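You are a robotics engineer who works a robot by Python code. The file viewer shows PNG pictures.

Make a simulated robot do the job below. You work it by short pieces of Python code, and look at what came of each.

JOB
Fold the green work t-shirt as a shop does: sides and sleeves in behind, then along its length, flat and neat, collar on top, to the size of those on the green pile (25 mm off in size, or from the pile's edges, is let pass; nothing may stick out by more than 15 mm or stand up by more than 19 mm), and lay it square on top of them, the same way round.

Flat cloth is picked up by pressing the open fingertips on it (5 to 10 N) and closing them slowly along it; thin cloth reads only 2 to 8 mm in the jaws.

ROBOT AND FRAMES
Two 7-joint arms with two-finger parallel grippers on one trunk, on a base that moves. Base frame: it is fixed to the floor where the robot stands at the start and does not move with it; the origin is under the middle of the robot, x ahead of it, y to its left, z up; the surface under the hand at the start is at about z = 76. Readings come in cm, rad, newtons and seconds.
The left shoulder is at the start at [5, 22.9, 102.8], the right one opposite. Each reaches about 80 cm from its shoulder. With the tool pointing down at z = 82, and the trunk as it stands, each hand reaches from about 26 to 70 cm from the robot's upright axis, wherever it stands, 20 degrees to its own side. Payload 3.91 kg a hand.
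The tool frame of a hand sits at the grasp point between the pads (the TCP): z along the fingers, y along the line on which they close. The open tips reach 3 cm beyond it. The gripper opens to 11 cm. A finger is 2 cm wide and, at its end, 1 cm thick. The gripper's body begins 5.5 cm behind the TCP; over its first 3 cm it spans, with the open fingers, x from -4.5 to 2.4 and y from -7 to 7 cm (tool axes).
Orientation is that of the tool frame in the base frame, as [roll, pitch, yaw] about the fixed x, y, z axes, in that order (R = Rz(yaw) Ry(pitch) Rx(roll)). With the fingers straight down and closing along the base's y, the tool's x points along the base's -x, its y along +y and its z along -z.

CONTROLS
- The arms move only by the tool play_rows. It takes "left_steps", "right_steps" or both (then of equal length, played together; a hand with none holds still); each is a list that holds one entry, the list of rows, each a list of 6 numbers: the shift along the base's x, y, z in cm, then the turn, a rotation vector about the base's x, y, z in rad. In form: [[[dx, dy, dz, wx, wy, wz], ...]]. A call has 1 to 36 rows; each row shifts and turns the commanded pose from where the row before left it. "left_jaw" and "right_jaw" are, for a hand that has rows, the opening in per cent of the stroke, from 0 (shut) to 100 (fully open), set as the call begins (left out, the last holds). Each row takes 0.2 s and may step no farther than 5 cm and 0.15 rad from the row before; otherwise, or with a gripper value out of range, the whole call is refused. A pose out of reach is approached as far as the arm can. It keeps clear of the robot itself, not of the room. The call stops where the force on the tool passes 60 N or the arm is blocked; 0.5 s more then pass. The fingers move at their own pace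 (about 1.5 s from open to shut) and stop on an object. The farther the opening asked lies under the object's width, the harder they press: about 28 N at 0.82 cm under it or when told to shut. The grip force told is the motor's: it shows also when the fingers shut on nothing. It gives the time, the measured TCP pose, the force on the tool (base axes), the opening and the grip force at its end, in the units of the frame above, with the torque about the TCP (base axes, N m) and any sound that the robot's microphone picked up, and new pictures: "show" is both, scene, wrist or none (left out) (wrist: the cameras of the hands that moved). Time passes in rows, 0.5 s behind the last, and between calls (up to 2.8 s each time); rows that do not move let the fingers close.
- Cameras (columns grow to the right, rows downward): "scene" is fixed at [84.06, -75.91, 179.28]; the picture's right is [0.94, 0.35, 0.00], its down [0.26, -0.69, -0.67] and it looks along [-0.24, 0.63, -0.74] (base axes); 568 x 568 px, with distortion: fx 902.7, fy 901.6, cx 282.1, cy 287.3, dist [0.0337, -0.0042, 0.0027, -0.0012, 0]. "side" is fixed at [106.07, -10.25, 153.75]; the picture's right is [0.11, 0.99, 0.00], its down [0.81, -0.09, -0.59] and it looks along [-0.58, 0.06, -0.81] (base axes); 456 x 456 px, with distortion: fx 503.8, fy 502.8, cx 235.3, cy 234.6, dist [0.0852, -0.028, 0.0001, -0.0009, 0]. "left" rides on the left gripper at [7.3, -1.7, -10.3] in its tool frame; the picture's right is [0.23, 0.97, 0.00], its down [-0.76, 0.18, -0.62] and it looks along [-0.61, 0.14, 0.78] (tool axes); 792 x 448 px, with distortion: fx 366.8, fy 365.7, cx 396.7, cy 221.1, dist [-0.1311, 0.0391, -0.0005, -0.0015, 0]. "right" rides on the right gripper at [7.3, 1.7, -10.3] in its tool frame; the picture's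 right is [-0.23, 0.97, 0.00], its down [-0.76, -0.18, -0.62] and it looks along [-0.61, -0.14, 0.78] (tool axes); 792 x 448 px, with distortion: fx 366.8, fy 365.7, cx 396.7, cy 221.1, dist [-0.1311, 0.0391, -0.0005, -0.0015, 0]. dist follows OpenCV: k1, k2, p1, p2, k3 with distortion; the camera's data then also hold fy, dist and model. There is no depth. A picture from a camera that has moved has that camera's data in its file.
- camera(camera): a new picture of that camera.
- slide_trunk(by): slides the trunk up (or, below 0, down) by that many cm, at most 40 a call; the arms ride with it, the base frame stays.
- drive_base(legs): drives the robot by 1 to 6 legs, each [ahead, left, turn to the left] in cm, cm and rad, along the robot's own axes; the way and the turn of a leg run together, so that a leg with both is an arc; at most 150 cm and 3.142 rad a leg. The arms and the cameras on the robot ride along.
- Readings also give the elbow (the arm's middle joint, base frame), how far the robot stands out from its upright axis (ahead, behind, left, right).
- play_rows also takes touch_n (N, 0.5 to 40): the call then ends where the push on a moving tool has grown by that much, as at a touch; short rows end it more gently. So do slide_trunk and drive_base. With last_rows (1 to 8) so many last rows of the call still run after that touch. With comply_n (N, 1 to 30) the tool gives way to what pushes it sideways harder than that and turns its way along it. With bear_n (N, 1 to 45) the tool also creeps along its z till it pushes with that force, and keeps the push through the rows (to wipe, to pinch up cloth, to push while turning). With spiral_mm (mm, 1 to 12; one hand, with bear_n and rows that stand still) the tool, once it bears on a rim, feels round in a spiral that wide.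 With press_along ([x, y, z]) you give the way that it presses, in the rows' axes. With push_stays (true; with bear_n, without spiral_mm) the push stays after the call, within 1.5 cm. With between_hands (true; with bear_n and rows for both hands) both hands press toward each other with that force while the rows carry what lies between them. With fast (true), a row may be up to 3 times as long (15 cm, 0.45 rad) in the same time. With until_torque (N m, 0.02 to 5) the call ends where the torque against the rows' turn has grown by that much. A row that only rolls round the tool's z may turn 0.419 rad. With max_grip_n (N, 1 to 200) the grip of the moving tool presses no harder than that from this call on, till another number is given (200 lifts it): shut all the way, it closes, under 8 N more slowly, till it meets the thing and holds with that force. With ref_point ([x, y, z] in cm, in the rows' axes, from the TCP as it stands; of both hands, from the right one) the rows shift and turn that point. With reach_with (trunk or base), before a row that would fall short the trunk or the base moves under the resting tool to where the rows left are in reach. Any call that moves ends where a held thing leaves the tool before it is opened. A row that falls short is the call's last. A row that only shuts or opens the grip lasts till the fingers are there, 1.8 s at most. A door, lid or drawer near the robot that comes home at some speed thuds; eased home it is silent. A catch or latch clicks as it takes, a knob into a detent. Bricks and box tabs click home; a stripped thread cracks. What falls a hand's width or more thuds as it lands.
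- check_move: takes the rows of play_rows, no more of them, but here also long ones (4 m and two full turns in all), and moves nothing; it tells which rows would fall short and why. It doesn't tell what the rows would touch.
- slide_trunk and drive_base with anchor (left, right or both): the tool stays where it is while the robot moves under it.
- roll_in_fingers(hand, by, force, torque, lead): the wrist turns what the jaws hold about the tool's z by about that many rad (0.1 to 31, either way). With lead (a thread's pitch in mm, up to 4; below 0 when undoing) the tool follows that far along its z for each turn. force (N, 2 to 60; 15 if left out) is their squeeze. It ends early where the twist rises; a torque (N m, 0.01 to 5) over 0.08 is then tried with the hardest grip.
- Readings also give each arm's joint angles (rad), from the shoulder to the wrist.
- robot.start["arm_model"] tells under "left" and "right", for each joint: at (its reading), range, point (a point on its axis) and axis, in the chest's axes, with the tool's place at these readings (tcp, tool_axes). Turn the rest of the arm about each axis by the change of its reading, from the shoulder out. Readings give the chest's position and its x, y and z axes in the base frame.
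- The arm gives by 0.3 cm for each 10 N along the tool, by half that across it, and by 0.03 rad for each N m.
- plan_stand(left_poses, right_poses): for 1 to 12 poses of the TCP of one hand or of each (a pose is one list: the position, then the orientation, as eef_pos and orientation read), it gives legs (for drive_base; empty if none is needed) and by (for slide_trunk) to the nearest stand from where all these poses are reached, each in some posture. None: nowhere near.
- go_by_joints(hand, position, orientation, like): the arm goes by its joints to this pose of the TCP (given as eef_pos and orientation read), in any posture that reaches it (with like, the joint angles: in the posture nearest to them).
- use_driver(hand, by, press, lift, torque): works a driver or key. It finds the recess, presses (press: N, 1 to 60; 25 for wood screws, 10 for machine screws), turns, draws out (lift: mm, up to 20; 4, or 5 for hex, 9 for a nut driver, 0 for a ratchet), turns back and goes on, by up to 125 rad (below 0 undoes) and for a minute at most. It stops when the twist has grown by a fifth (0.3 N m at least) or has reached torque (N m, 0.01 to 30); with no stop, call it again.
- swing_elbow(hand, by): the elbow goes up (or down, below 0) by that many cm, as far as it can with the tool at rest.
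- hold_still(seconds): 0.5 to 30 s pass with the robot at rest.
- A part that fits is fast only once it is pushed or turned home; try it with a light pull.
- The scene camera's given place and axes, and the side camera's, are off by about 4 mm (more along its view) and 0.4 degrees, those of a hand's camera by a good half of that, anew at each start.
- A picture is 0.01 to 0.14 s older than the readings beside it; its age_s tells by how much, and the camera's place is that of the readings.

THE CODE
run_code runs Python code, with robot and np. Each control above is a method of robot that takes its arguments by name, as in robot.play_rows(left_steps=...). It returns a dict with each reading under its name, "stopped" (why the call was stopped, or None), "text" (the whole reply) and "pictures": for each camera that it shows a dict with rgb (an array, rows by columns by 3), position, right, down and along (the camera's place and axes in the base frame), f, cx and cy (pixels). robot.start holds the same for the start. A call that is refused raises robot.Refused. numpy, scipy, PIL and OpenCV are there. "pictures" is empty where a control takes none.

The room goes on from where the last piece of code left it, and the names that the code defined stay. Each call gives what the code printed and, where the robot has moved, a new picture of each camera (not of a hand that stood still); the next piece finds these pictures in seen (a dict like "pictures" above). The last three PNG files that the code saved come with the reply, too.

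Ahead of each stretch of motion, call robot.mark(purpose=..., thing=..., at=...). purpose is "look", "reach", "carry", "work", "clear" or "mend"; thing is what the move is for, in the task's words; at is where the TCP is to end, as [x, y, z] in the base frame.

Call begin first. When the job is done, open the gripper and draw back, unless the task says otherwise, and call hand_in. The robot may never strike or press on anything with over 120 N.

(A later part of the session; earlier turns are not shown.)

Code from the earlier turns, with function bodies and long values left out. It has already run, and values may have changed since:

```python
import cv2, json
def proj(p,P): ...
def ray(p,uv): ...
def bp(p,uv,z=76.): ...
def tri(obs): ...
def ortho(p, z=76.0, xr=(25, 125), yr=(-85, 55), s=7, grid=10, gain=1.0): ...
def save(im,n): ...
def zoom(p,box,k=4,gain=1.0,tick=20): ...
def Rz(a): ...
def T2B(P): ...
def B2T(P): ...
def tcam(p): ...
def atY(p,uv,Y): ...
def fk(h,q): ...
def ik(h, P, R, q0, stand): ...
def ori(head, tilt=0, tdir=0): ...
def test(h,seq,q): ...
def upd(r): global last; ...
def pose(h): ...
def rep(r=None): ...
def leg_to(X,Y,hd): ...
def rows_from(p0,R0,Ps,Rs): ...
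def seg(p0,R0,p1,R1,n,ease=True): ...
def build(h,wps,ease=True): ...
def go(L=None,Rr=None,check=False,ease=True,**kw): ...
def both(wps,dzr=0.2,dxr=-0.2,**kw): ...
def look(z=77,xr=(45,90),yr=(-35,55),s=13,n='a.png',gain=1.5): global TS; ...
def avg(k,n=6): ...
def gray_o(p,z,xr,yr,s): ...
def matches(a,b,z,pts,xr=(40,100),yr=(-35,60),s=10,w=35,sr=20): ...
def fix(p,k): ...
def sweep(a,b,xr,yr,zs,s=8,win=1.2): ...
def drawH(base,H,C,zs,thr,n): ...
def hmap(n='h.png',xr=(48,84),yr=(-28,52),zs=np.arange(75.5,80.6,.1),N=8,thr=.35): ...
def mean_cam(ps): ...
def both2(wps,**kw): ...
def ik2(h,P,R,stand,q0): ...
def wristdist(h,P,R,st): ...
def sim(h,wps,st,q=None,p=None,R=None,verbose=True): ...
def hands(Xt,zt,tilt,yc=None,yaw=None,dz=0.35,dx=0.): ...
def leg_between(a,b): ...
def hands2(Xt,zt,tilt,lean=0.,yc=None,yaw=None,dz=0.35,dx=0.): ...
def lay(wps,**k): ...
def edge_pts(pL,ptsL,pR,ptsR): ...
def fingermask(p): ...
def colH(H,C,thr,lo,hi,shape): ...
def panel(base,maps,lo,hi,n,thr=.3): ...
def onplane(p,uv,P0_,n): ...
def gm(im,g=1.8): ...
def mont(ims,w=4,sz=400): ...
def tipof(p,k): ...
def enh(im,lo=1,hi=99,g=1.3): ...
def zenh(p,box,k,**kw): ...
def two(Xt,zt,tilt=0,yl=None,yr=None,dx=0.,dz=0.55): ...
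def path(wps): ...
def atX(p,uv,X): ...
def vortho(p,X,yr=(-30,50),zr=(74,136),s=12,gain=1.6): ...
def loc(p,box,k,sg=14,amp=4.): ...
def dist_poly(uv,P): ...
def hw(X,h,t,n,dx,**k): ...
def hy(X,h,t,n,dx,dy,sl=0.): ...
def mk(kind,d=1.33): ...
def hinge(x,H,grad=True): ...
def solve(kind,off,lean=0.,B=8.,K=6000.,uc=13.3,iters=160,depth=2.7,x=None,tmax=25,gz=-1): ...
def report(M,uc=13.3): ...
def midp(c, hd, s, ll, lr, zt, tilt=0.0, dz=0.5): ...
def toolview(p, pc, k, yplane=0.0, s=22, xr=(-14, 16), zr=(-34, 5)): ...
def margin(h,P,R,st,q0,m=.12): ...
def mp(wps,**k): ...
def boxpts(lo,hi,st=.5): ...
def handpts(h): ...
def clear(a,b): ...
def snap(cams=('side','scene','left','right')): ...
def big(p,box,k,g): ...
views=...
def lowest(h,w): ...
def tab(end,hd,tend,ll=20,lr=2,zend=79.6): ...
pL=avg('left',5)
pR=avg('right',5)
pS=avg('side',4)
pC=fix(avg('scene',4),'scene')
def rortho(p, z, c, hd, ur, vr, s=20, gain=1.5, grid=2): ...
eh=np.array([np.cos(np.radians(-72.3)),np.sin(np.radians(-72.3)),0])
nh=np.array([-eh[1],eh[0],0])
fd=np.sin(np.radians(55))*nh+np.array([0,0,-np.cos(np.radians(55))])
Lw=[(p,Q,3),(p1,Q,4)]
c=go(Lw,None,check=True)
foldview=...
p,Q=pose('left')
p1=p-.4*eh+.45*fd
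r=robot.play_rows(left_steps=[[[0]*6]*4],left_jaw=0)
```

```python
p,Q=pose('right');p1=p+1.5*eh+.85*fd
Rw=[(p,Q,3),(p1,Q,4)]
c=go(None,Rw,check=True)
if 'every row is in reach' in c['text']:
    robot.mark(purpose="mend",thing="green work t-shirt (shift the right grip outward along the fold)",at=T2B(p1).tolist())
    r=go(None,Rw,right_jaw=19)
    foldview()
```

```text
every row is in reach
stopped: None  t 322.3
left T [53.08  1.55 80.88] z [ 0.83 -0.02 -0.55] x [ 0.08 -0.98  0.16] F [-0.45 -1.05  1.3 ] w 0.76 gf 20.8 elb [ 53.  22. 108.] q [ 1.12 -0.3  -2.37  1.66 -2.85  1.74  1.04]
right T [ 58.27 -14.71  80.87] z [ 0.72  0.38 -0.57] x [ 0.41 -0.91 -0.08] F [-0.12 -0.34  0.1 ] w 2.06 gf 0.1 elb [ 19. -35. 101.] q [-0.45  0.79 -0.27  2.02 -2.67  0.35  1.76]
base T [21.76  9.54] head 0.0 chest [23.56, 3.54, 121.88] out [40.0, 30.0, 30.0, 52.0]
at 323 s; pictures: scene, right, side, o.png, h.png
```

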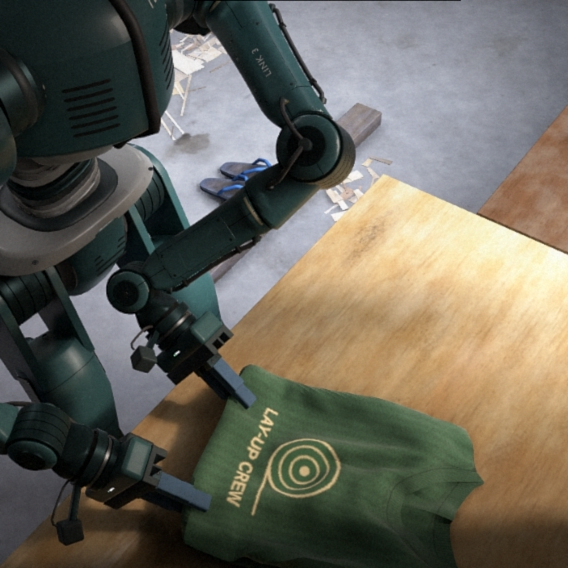

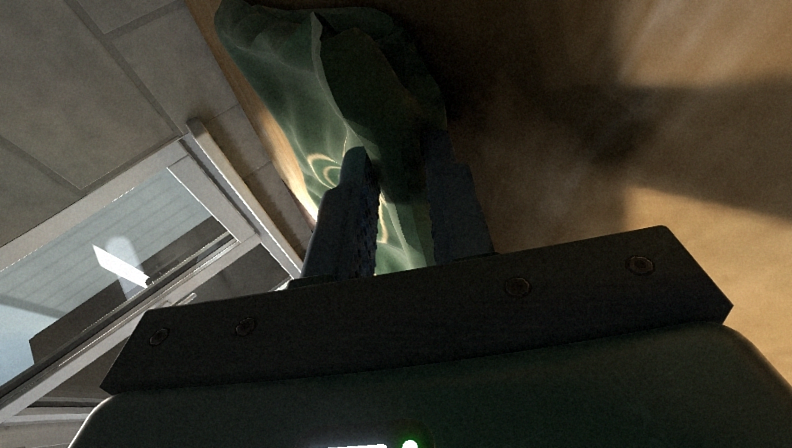

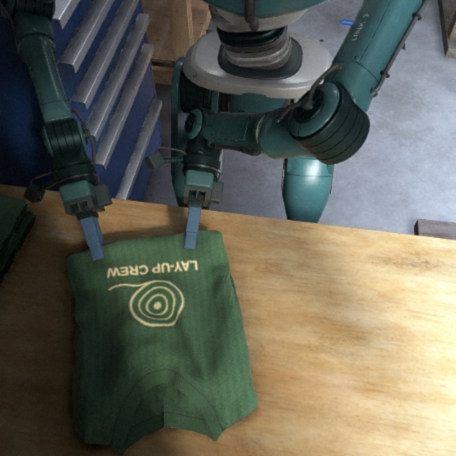

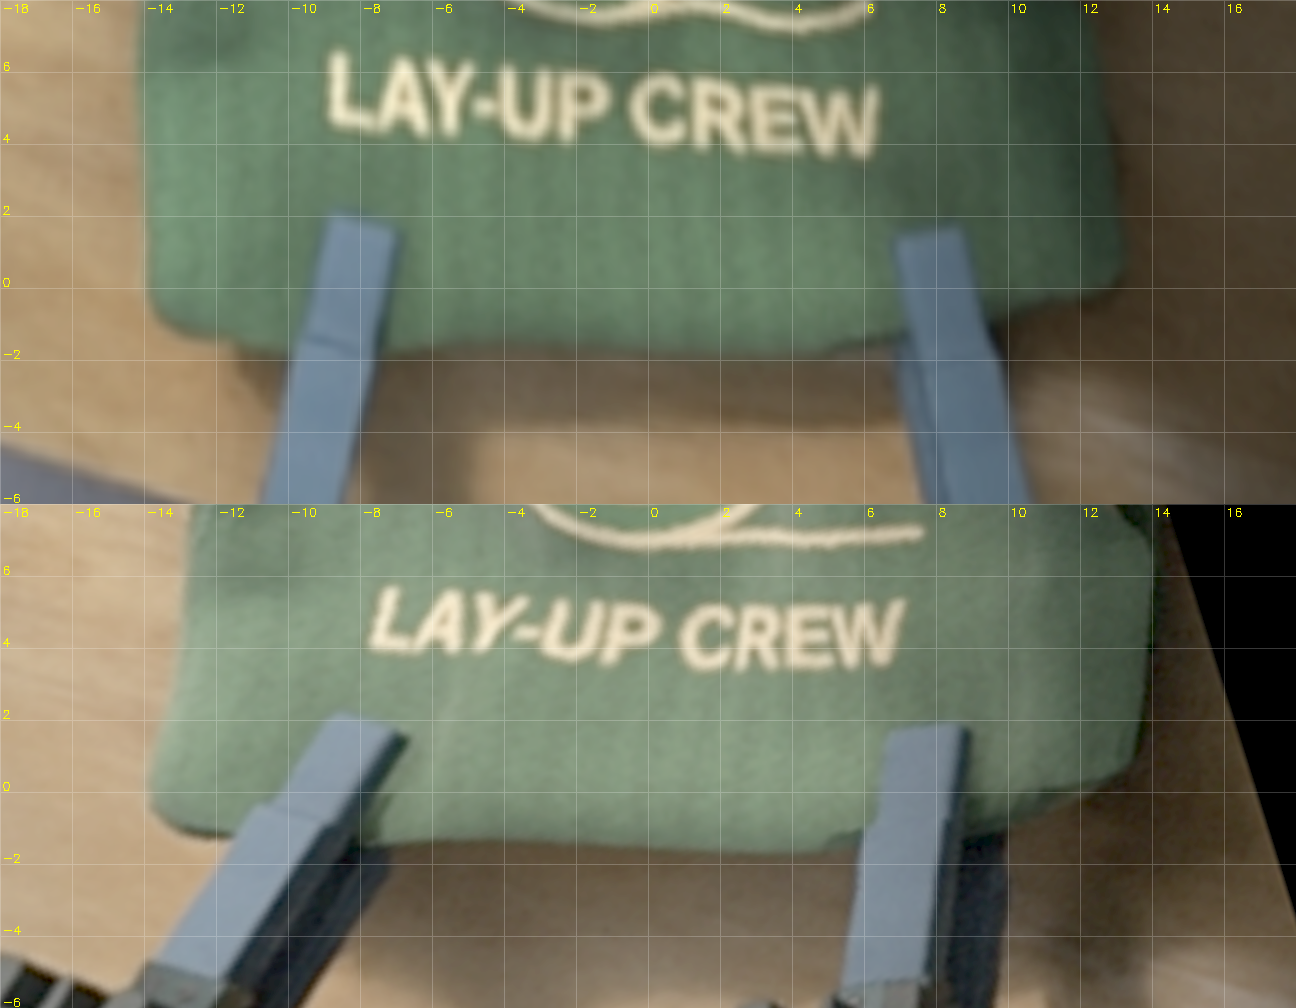

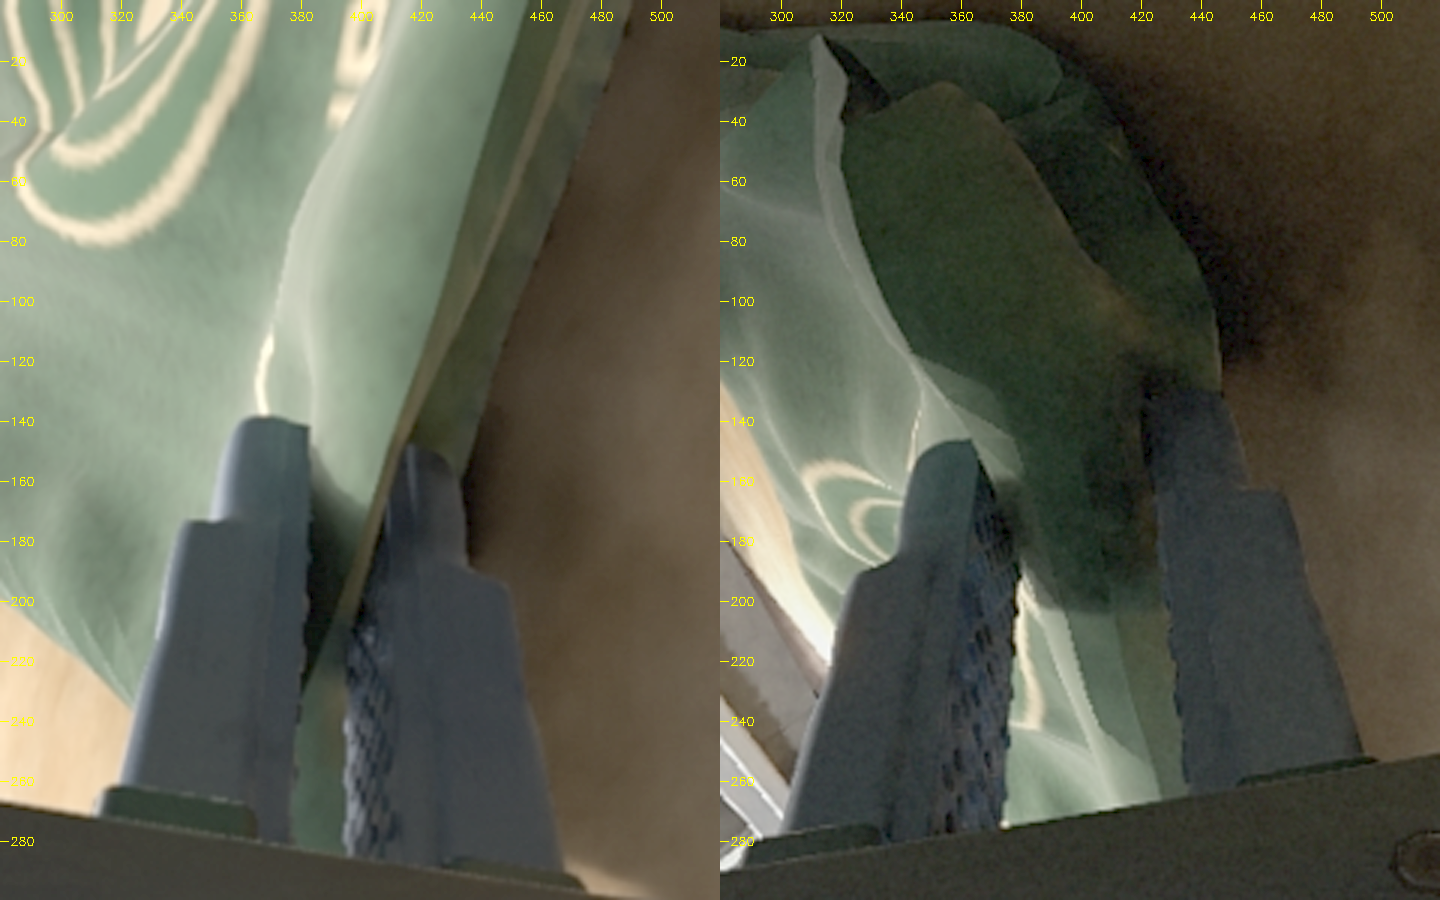

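```python
r=robot.play_rows(right_steps=[[[0]*6]*4],right_jaw=0);rep(r)
foldview()
tl=pose('left')[0]+3*pose('left')[1][:,2];tr=pose('right')[0]+3*pose('right')[1][:,2]
print(tl,tr,np.linalg.norm(tr-tl),np.degrees(np.arctan2(*(tr-tl)[[1,0]])),(tl+tr)/2)
```

```text
stopped: None  t 324.2
left T [53.08  1.56 80.88] z [ 0.83 -0.02 -0.55] x [ 0.08 -0.98  0.16] F [-0.69 -1.32  1.4 ] w 0.76 gf 21.0 elb [ 53.  22. 108.] q [ 1.12 -0.3  -2.37  1.66 -2.85  1.74  1.04]
right T [ 58.26 -14.68  80.9 ] z [ 0.72  0.38 -0.57] x [ 0.41 -0.91 -0.08] F [-0.14 -0.24  0.1 ] w 0.7 gf 17.8 elb [ 19. -35. 101.] q [-0.45  0.79 -0.27  2.02 -2.67  0.35  1.76]
base T [21.76  9.54] head 0.0 chest [23.56, 3.55, 121.88] out [39.0, 30.0, 30.0, 52.0]
[55.58  1.49 79.22] [ 60.44 -13.53  79.18] 15.781805543898047 -72.06389384992892 [58.01 -6.02 79.2 ]
at 329 s; pictures: scene, right, side, o.png, h.png
```

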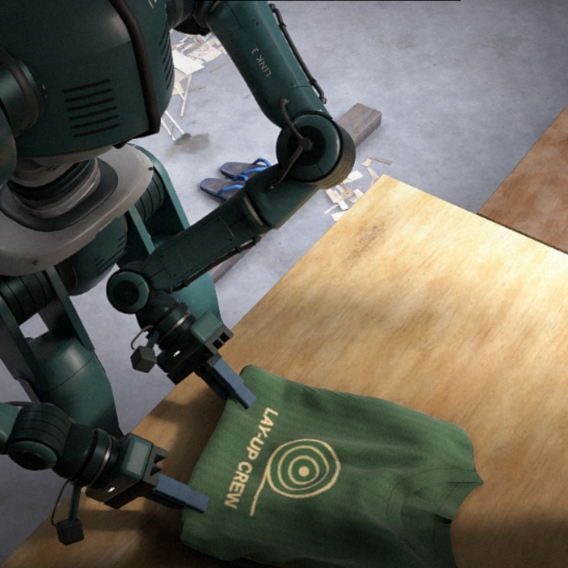

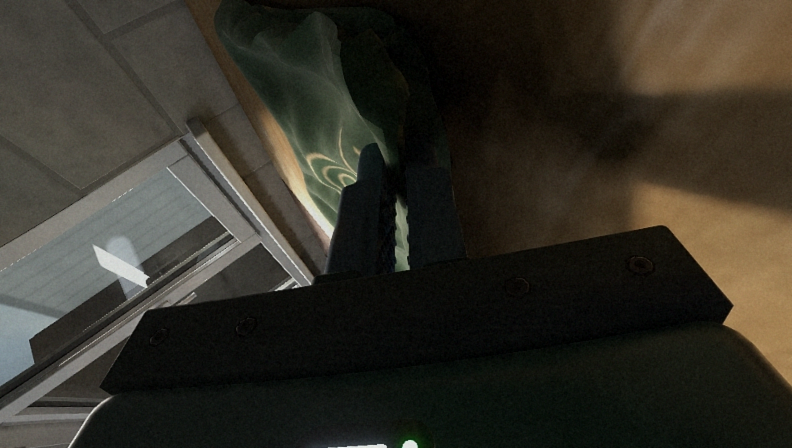

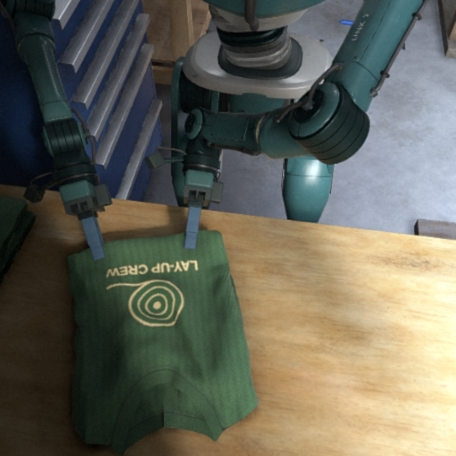

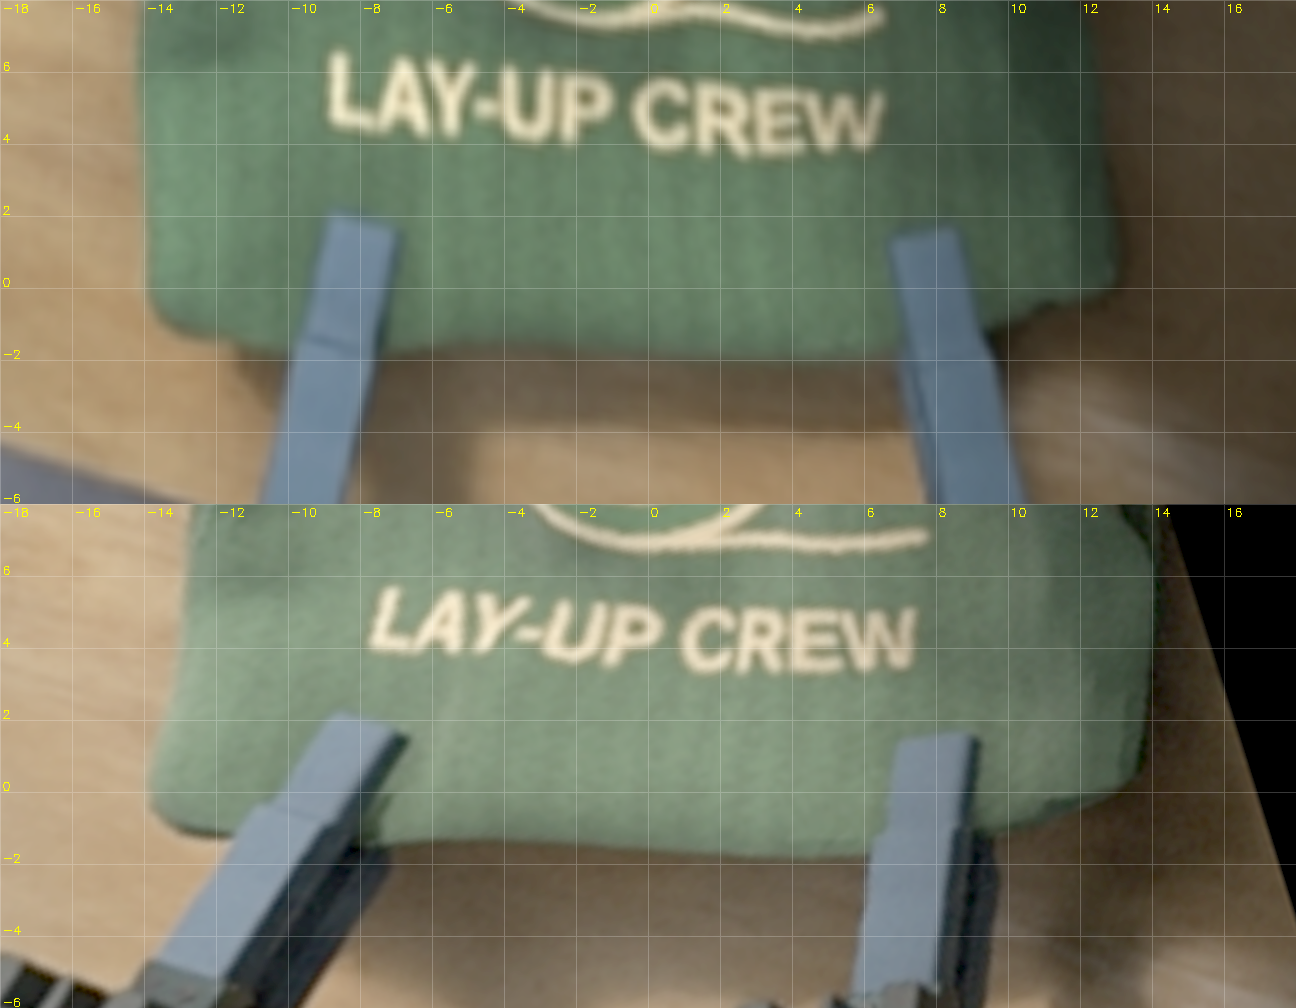

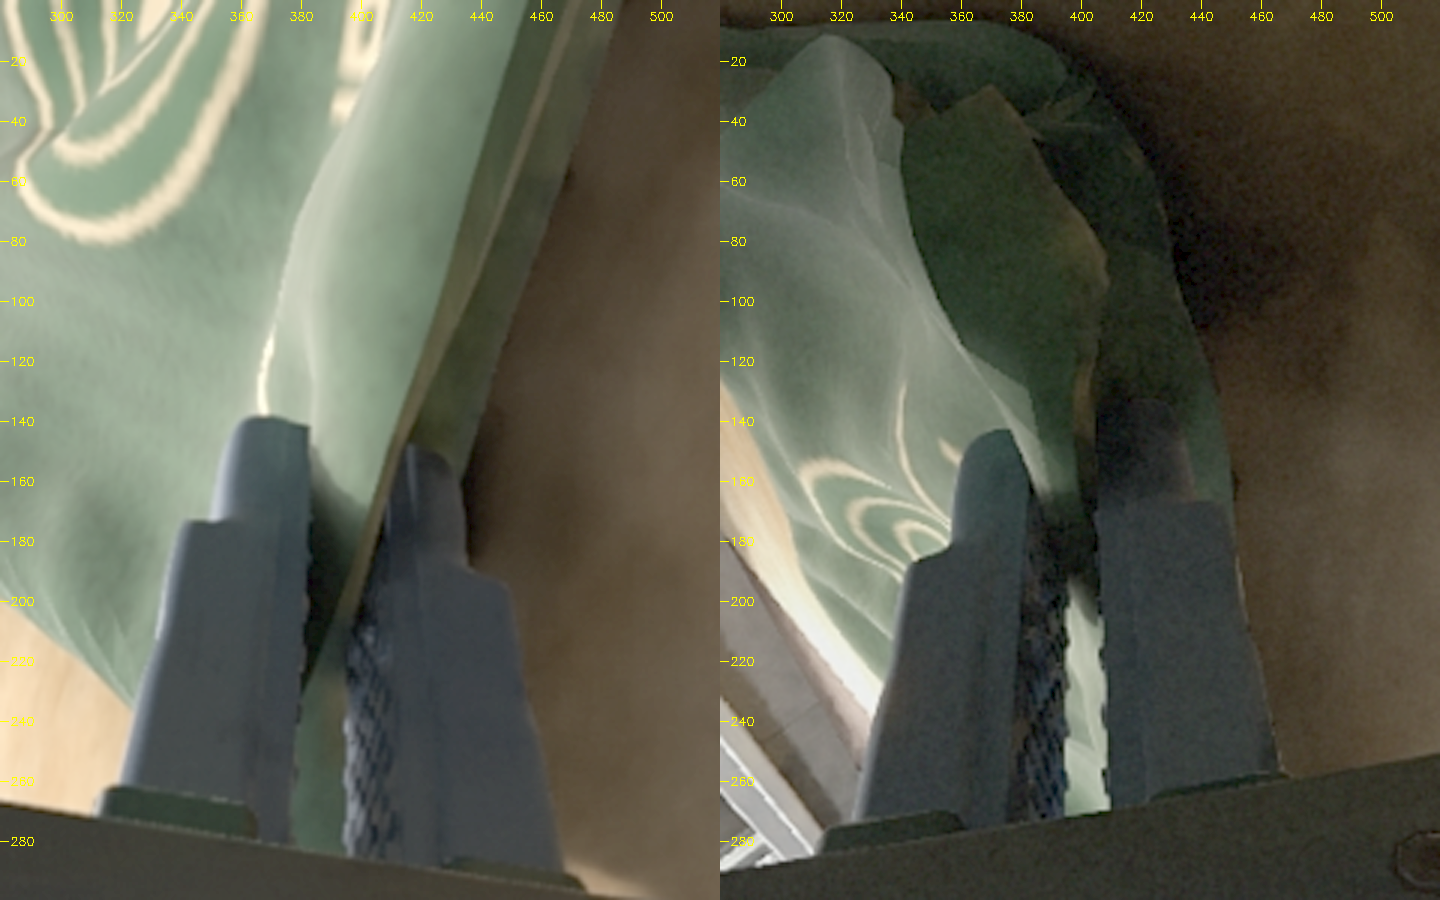

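```python
SP=16.1;LL=16;LR=8
e0=np.array([58.0,-6.0]);u=nh[:2]
Wl=[(*(e0+d*u),z,-72.3,55,n) for d,z,n in ((.8,81,2),(5,87.5,4),(13,97.5,6),(21,107,6),(25.5,114,5),(26.5,117,3))]
L,Rr=mp(Wl)
c=go(L,Rr,check=True)
if 'every row is in reach' in c['text']:
    robot.mark(purpose="carry",thing="green work t-shirt",at=T2B(Rr[-1][0]).tolist())
    r=go(L,Rr)
    views(86)
    save(zoom(pS,(0,180,280,456),4,1.4),'s.png');save(zoom(pC,(300,200,568,568),3,1.9),'c.png')
```

```text
every row is in reach
stopped: None  t 334.5
left T [ 78.27   9.8  118.58] z [ 0.84 -0.02 -0.54] x [ 0.08 -0.98  0.16] F [-0.67 -1.41  0.4 ] w 0.78 gf 21.3 elb [ 55.  39. 134.] q [ 1.99  0.27 -1.82  1.74 -2.21  1.29  0.23]
right T [ 83.51  -6.73 118.68] z [ 0.73  0.38 -0.57] x [ 0.41 -0.91 -0.08] F [-0.07 -0.12 -0.6 ] w 0.7 gf 17.6 elb [ 52. -26. 108.] q [ 1.01  0.44 -0.42  1.7  -2.35  1.44  1.8 ]
base T [21.76  9.54] head 0.0 chest [23.57, 3.54, 121.83] out [65.0, 30.0, 35.0, 42.0]
at 335 s; pictures: scene, right, left, side, o.png, s.png, c.png
```

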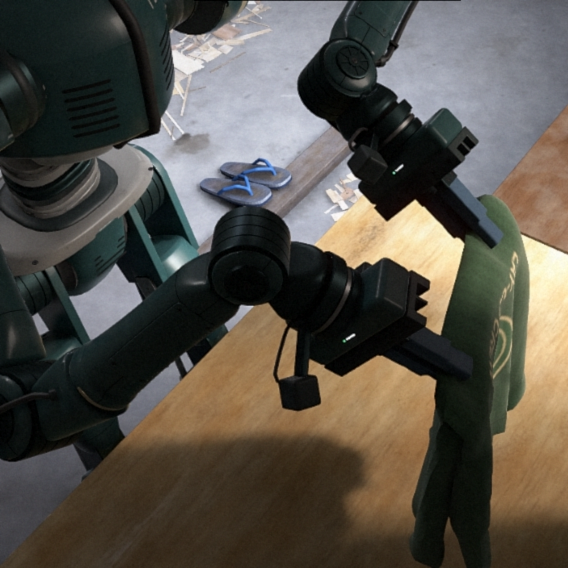

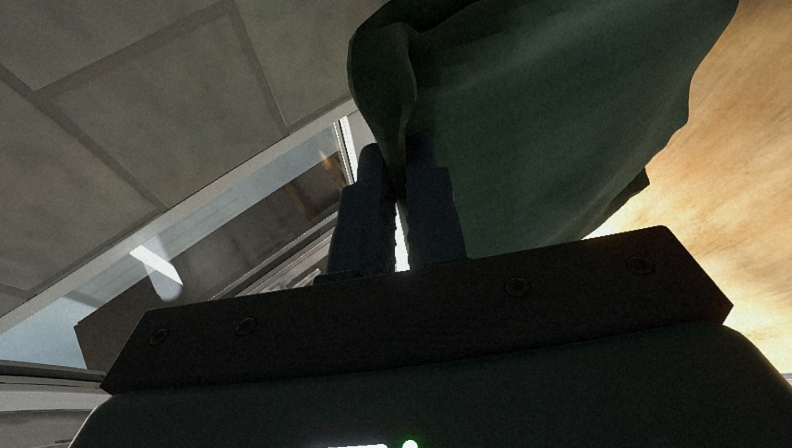

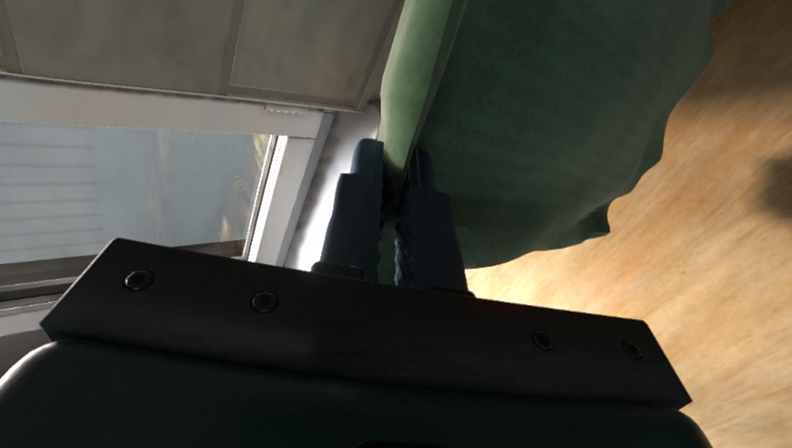

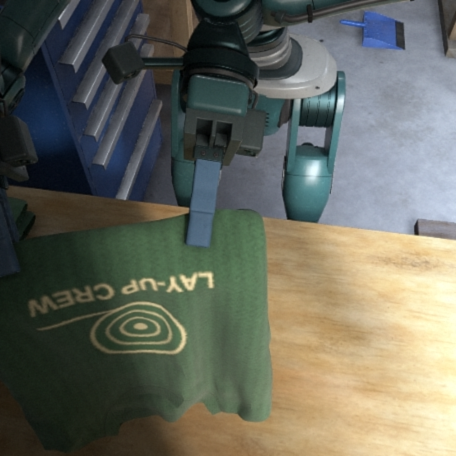

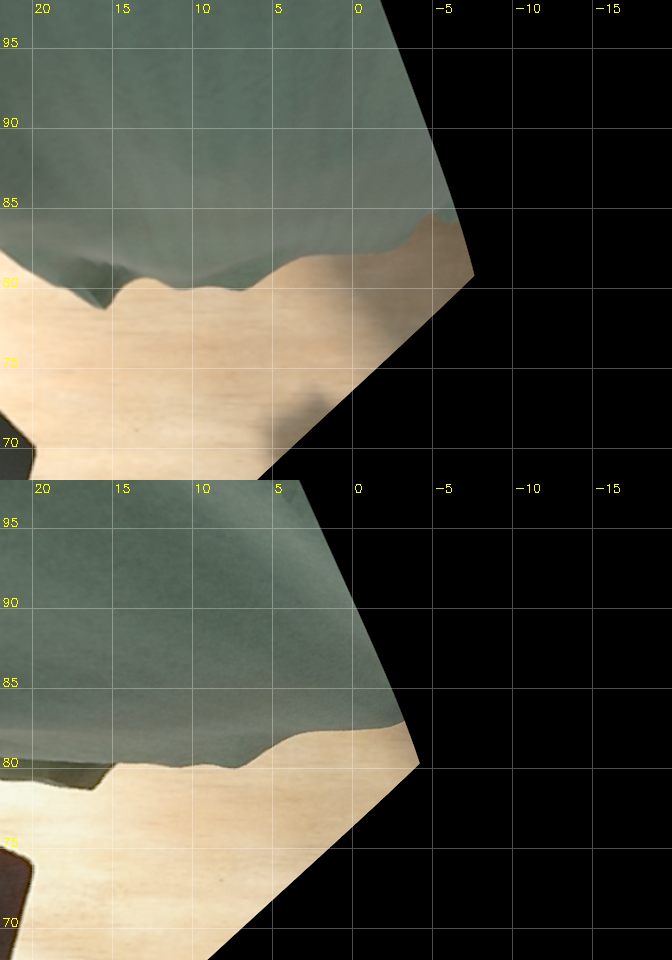

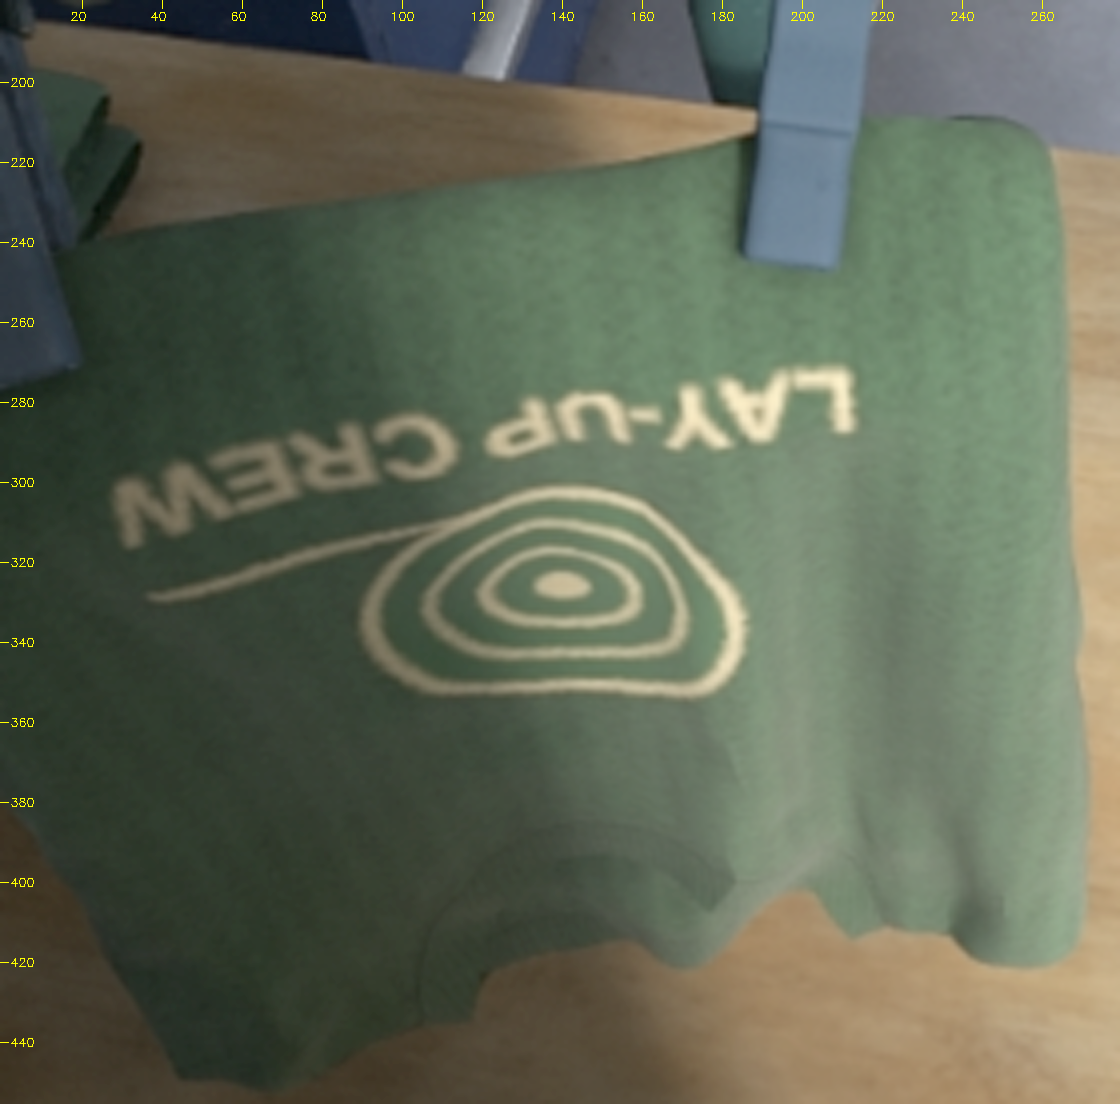

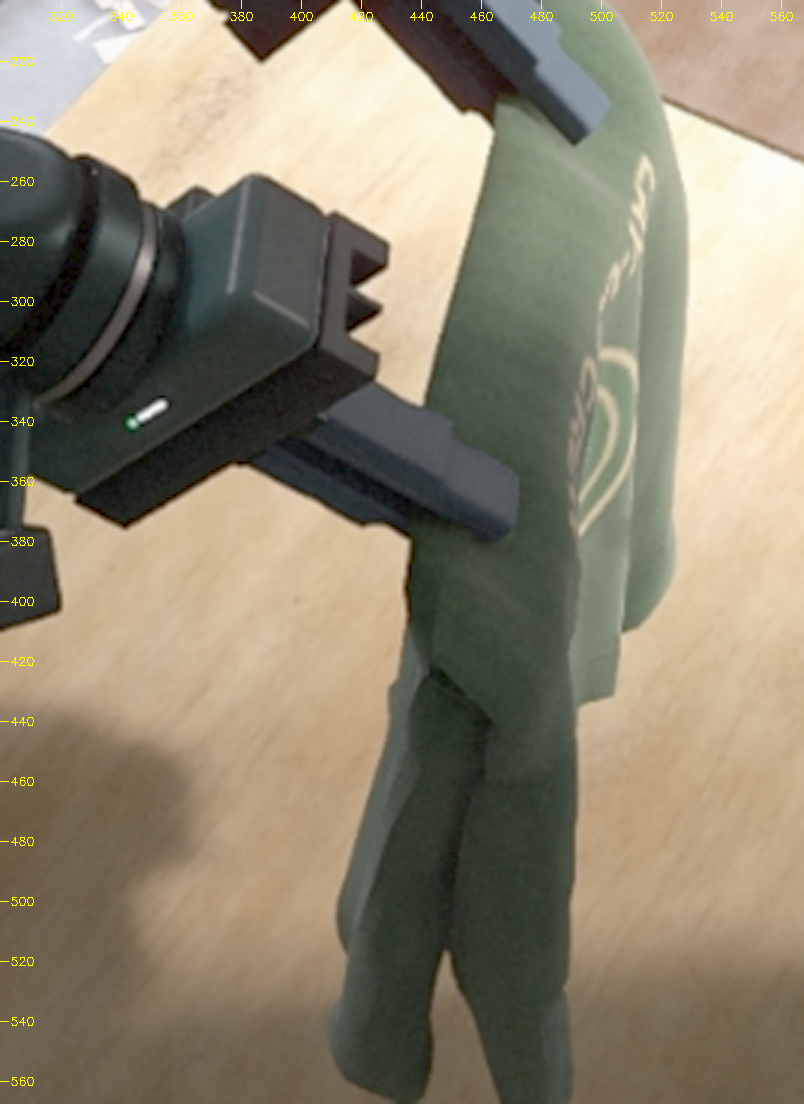

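```python
cc=(83.25,2.05)
save(np.vstack([rortho(pS,85,cc,-72.3,(-20,20),(-8,10),28,1.5),rortho(pC,85,cc,-72.3,(-20,20),(-8,10),28,2),rortho(pL,85,cc,-72.3,(-20,20),(-8,4),28,2)]),'o.png')
def uvz(P): d=np.array(P)-np.array([*cc,0]);return np.round([d@eh,d@nh,P[2]],1)
for nm,ob in (('hemL',[(pL,(609,233)),(pR,(650,183))]),('peakL?',[(pS,(213,413)),(pC,(505,431))]),('cornerL',[(pS,(255,421)),(pC,(515,405))]),('collar wave',[(pS,(171,421)),(pC,(504,432))])):
    X,e=tri(ob);print(nm,uvz(X),e)
save(np.vstack([zoom(pL,(380,0,792,300),3,2.1),zoom(pR,(330,0,742,260),3,2.3)]),'h.png')
```

```text
hemL [-14.1  -0.5  86.8] [array([-0.7, -0.3]), array([0.6, 0.1])]
peakL? [-7.6  6.4 88.8] [array([-1.1,  3.5]), array([-2.7, -2.6])]
cornerL [-12.9   7.4  86.9] [array([-0.3,  1. ]), array([-0.7, -0.7])]
collar wave [-3.2  6.8 93.7] [array([ 2. , -6.4]), array([5. , 4.4])]
at 335 s; pictures: o.png, h.png
```

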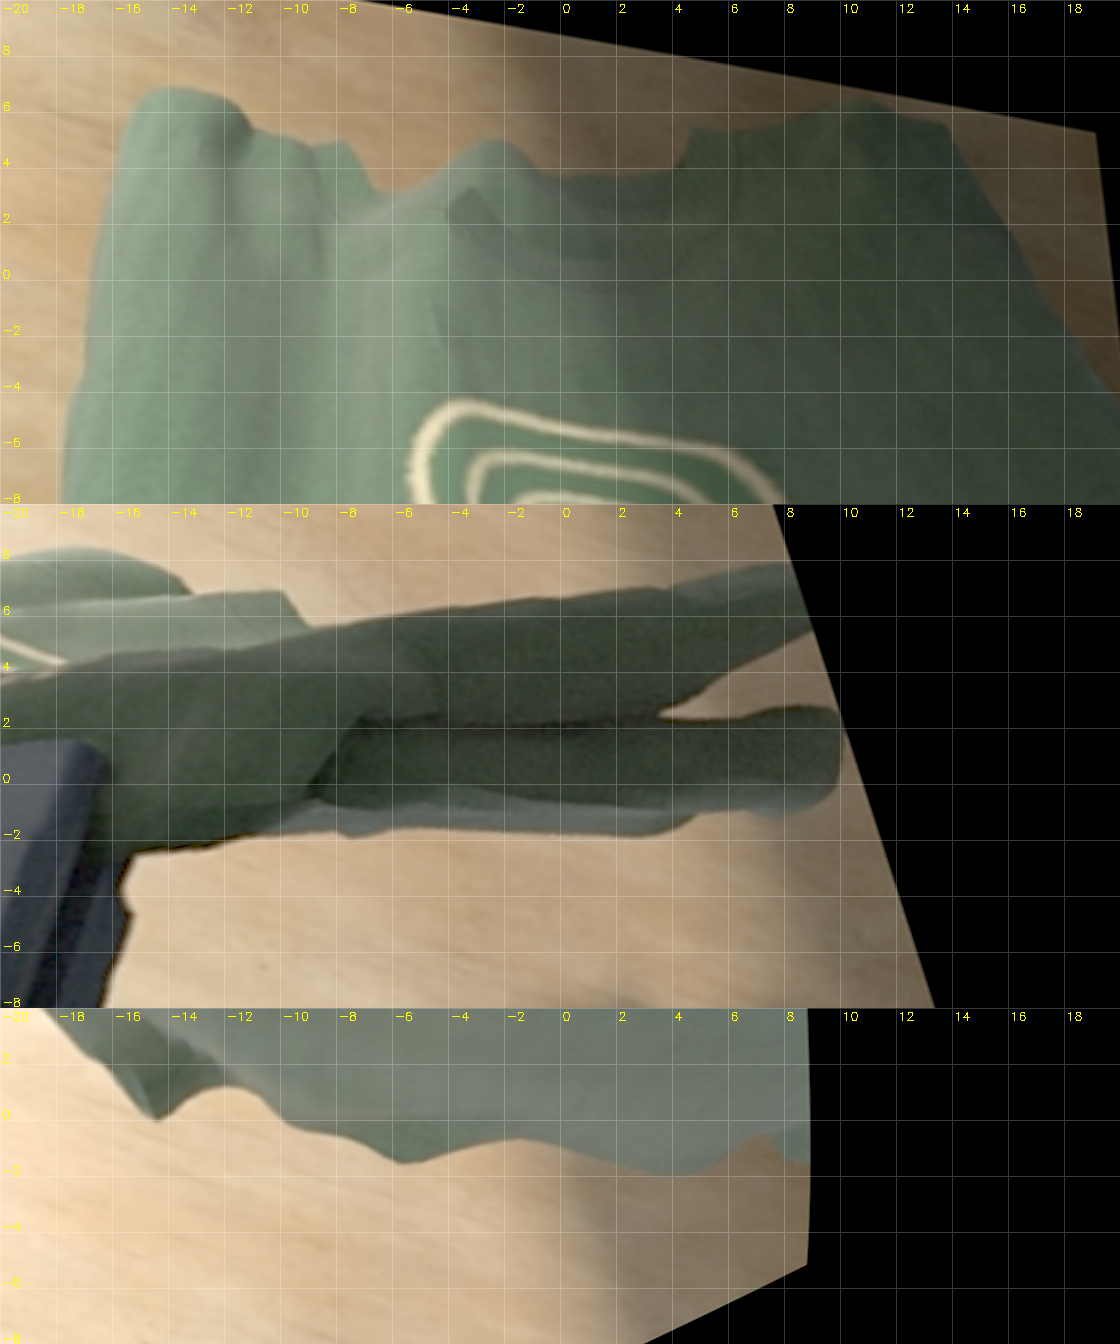

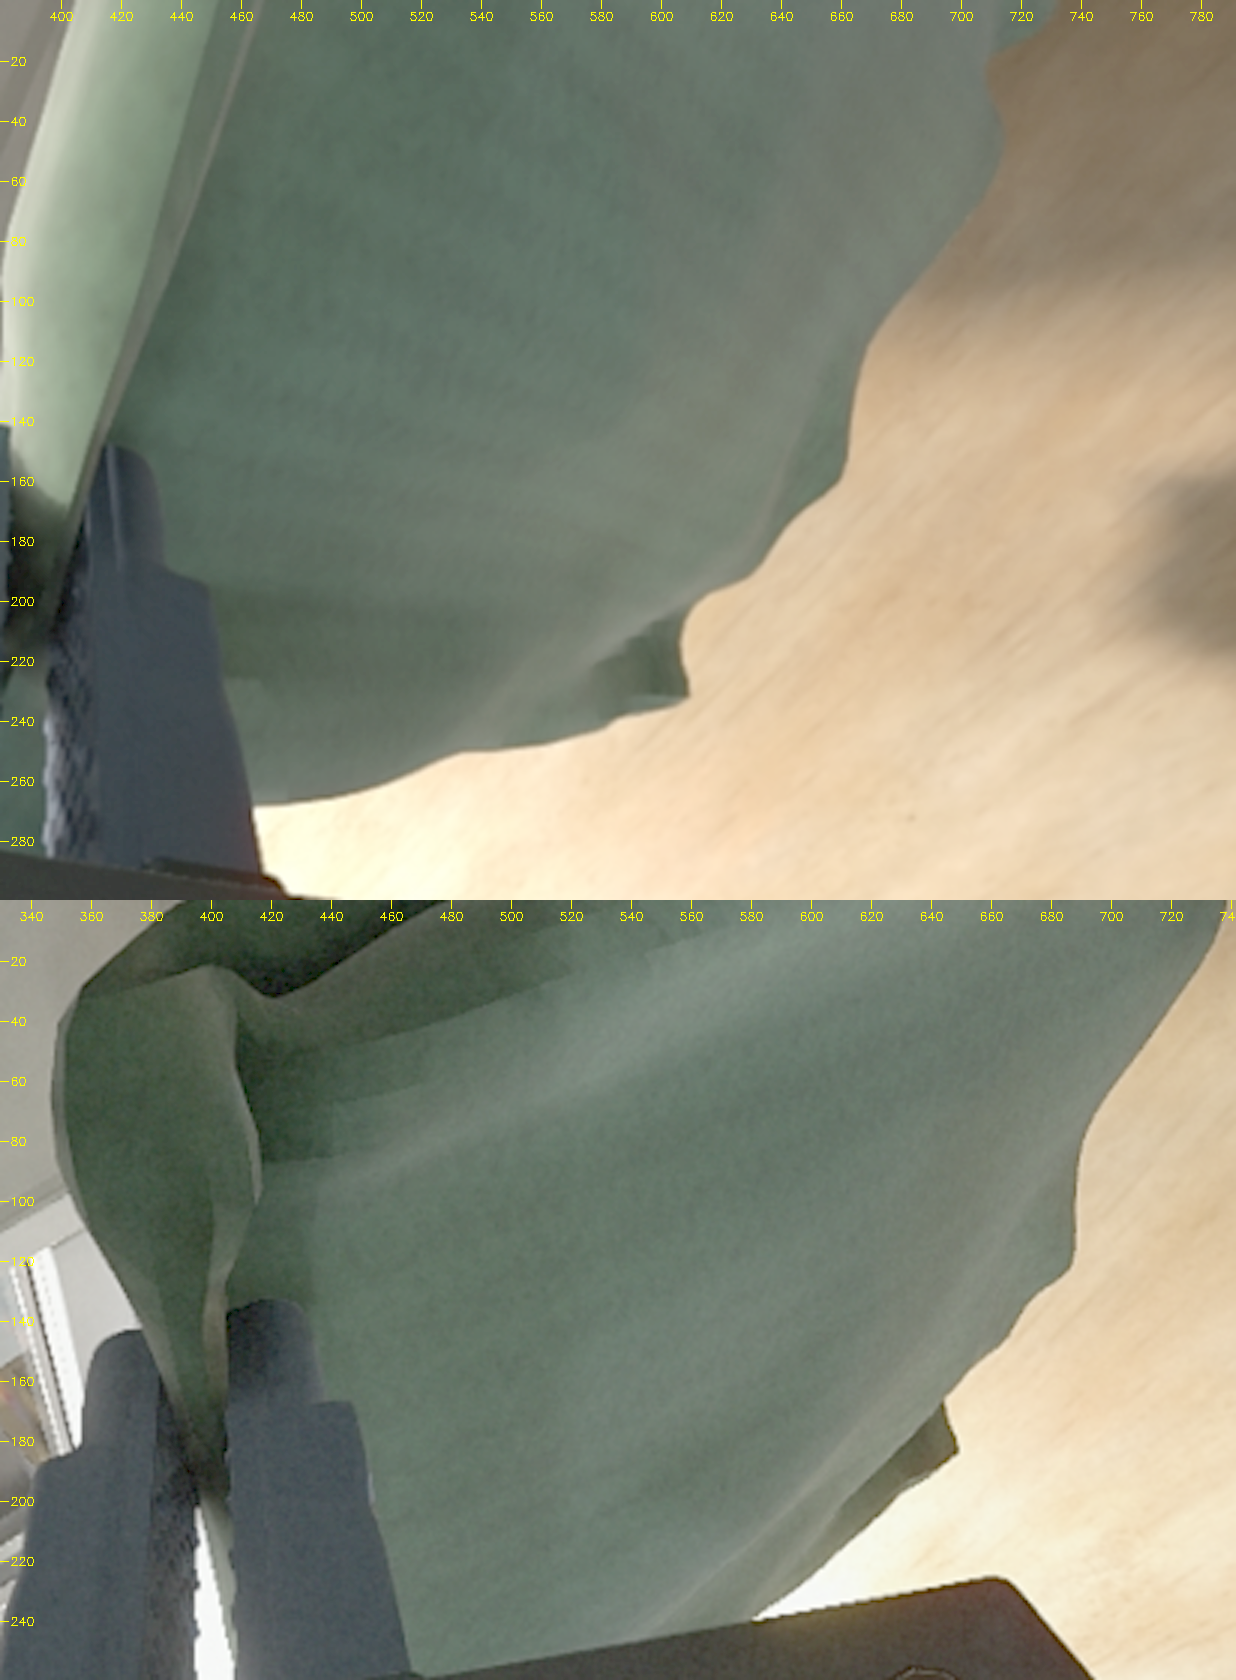

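```python
im=zoom(pS,(0,0,200,220),5,1.8)
def put(P,c=(255,0,0),t=''):
    uv=proj(pS,np.array(P,float));x,y=((uv+.5)*5).astype(int);cv2.circle(im,(int(x),int(y)),5,c,-1);cv2.putText(im,t,(int(x)+6,int(y)),0,.5,c,1);print(P,uv.round(1))
for z in (20,40,60,80,90,98): put((18,-33.3,z),t=str(z))
put((19,-35,101),(0,255,0),'elb')
save(im,'s.png')
r=robot.check_move(right_steps=[[[1,0,0,0,0,0]]]);print({k:v for k,v in r.items() if k!='pictures'})
```

```text
(18, -33.3, 20) [120.5 242.5]
(18, -33.3, 40) [107.7 203.1]
(18, -33.3, 60) [ 91.4 153.6]
(18, -33.3, 80) [70.  89.3]
(18, -33.3, 90) [56.5 49.3]
(18, -33.3, 98) [44.  12.2]
(19, -35, 101) [28.  -1.2]
{'stopped': None, 'text': 'every row is in reach', 'every row is in reach': ''}
at 335 s; pictures: scene, side, s.png
```

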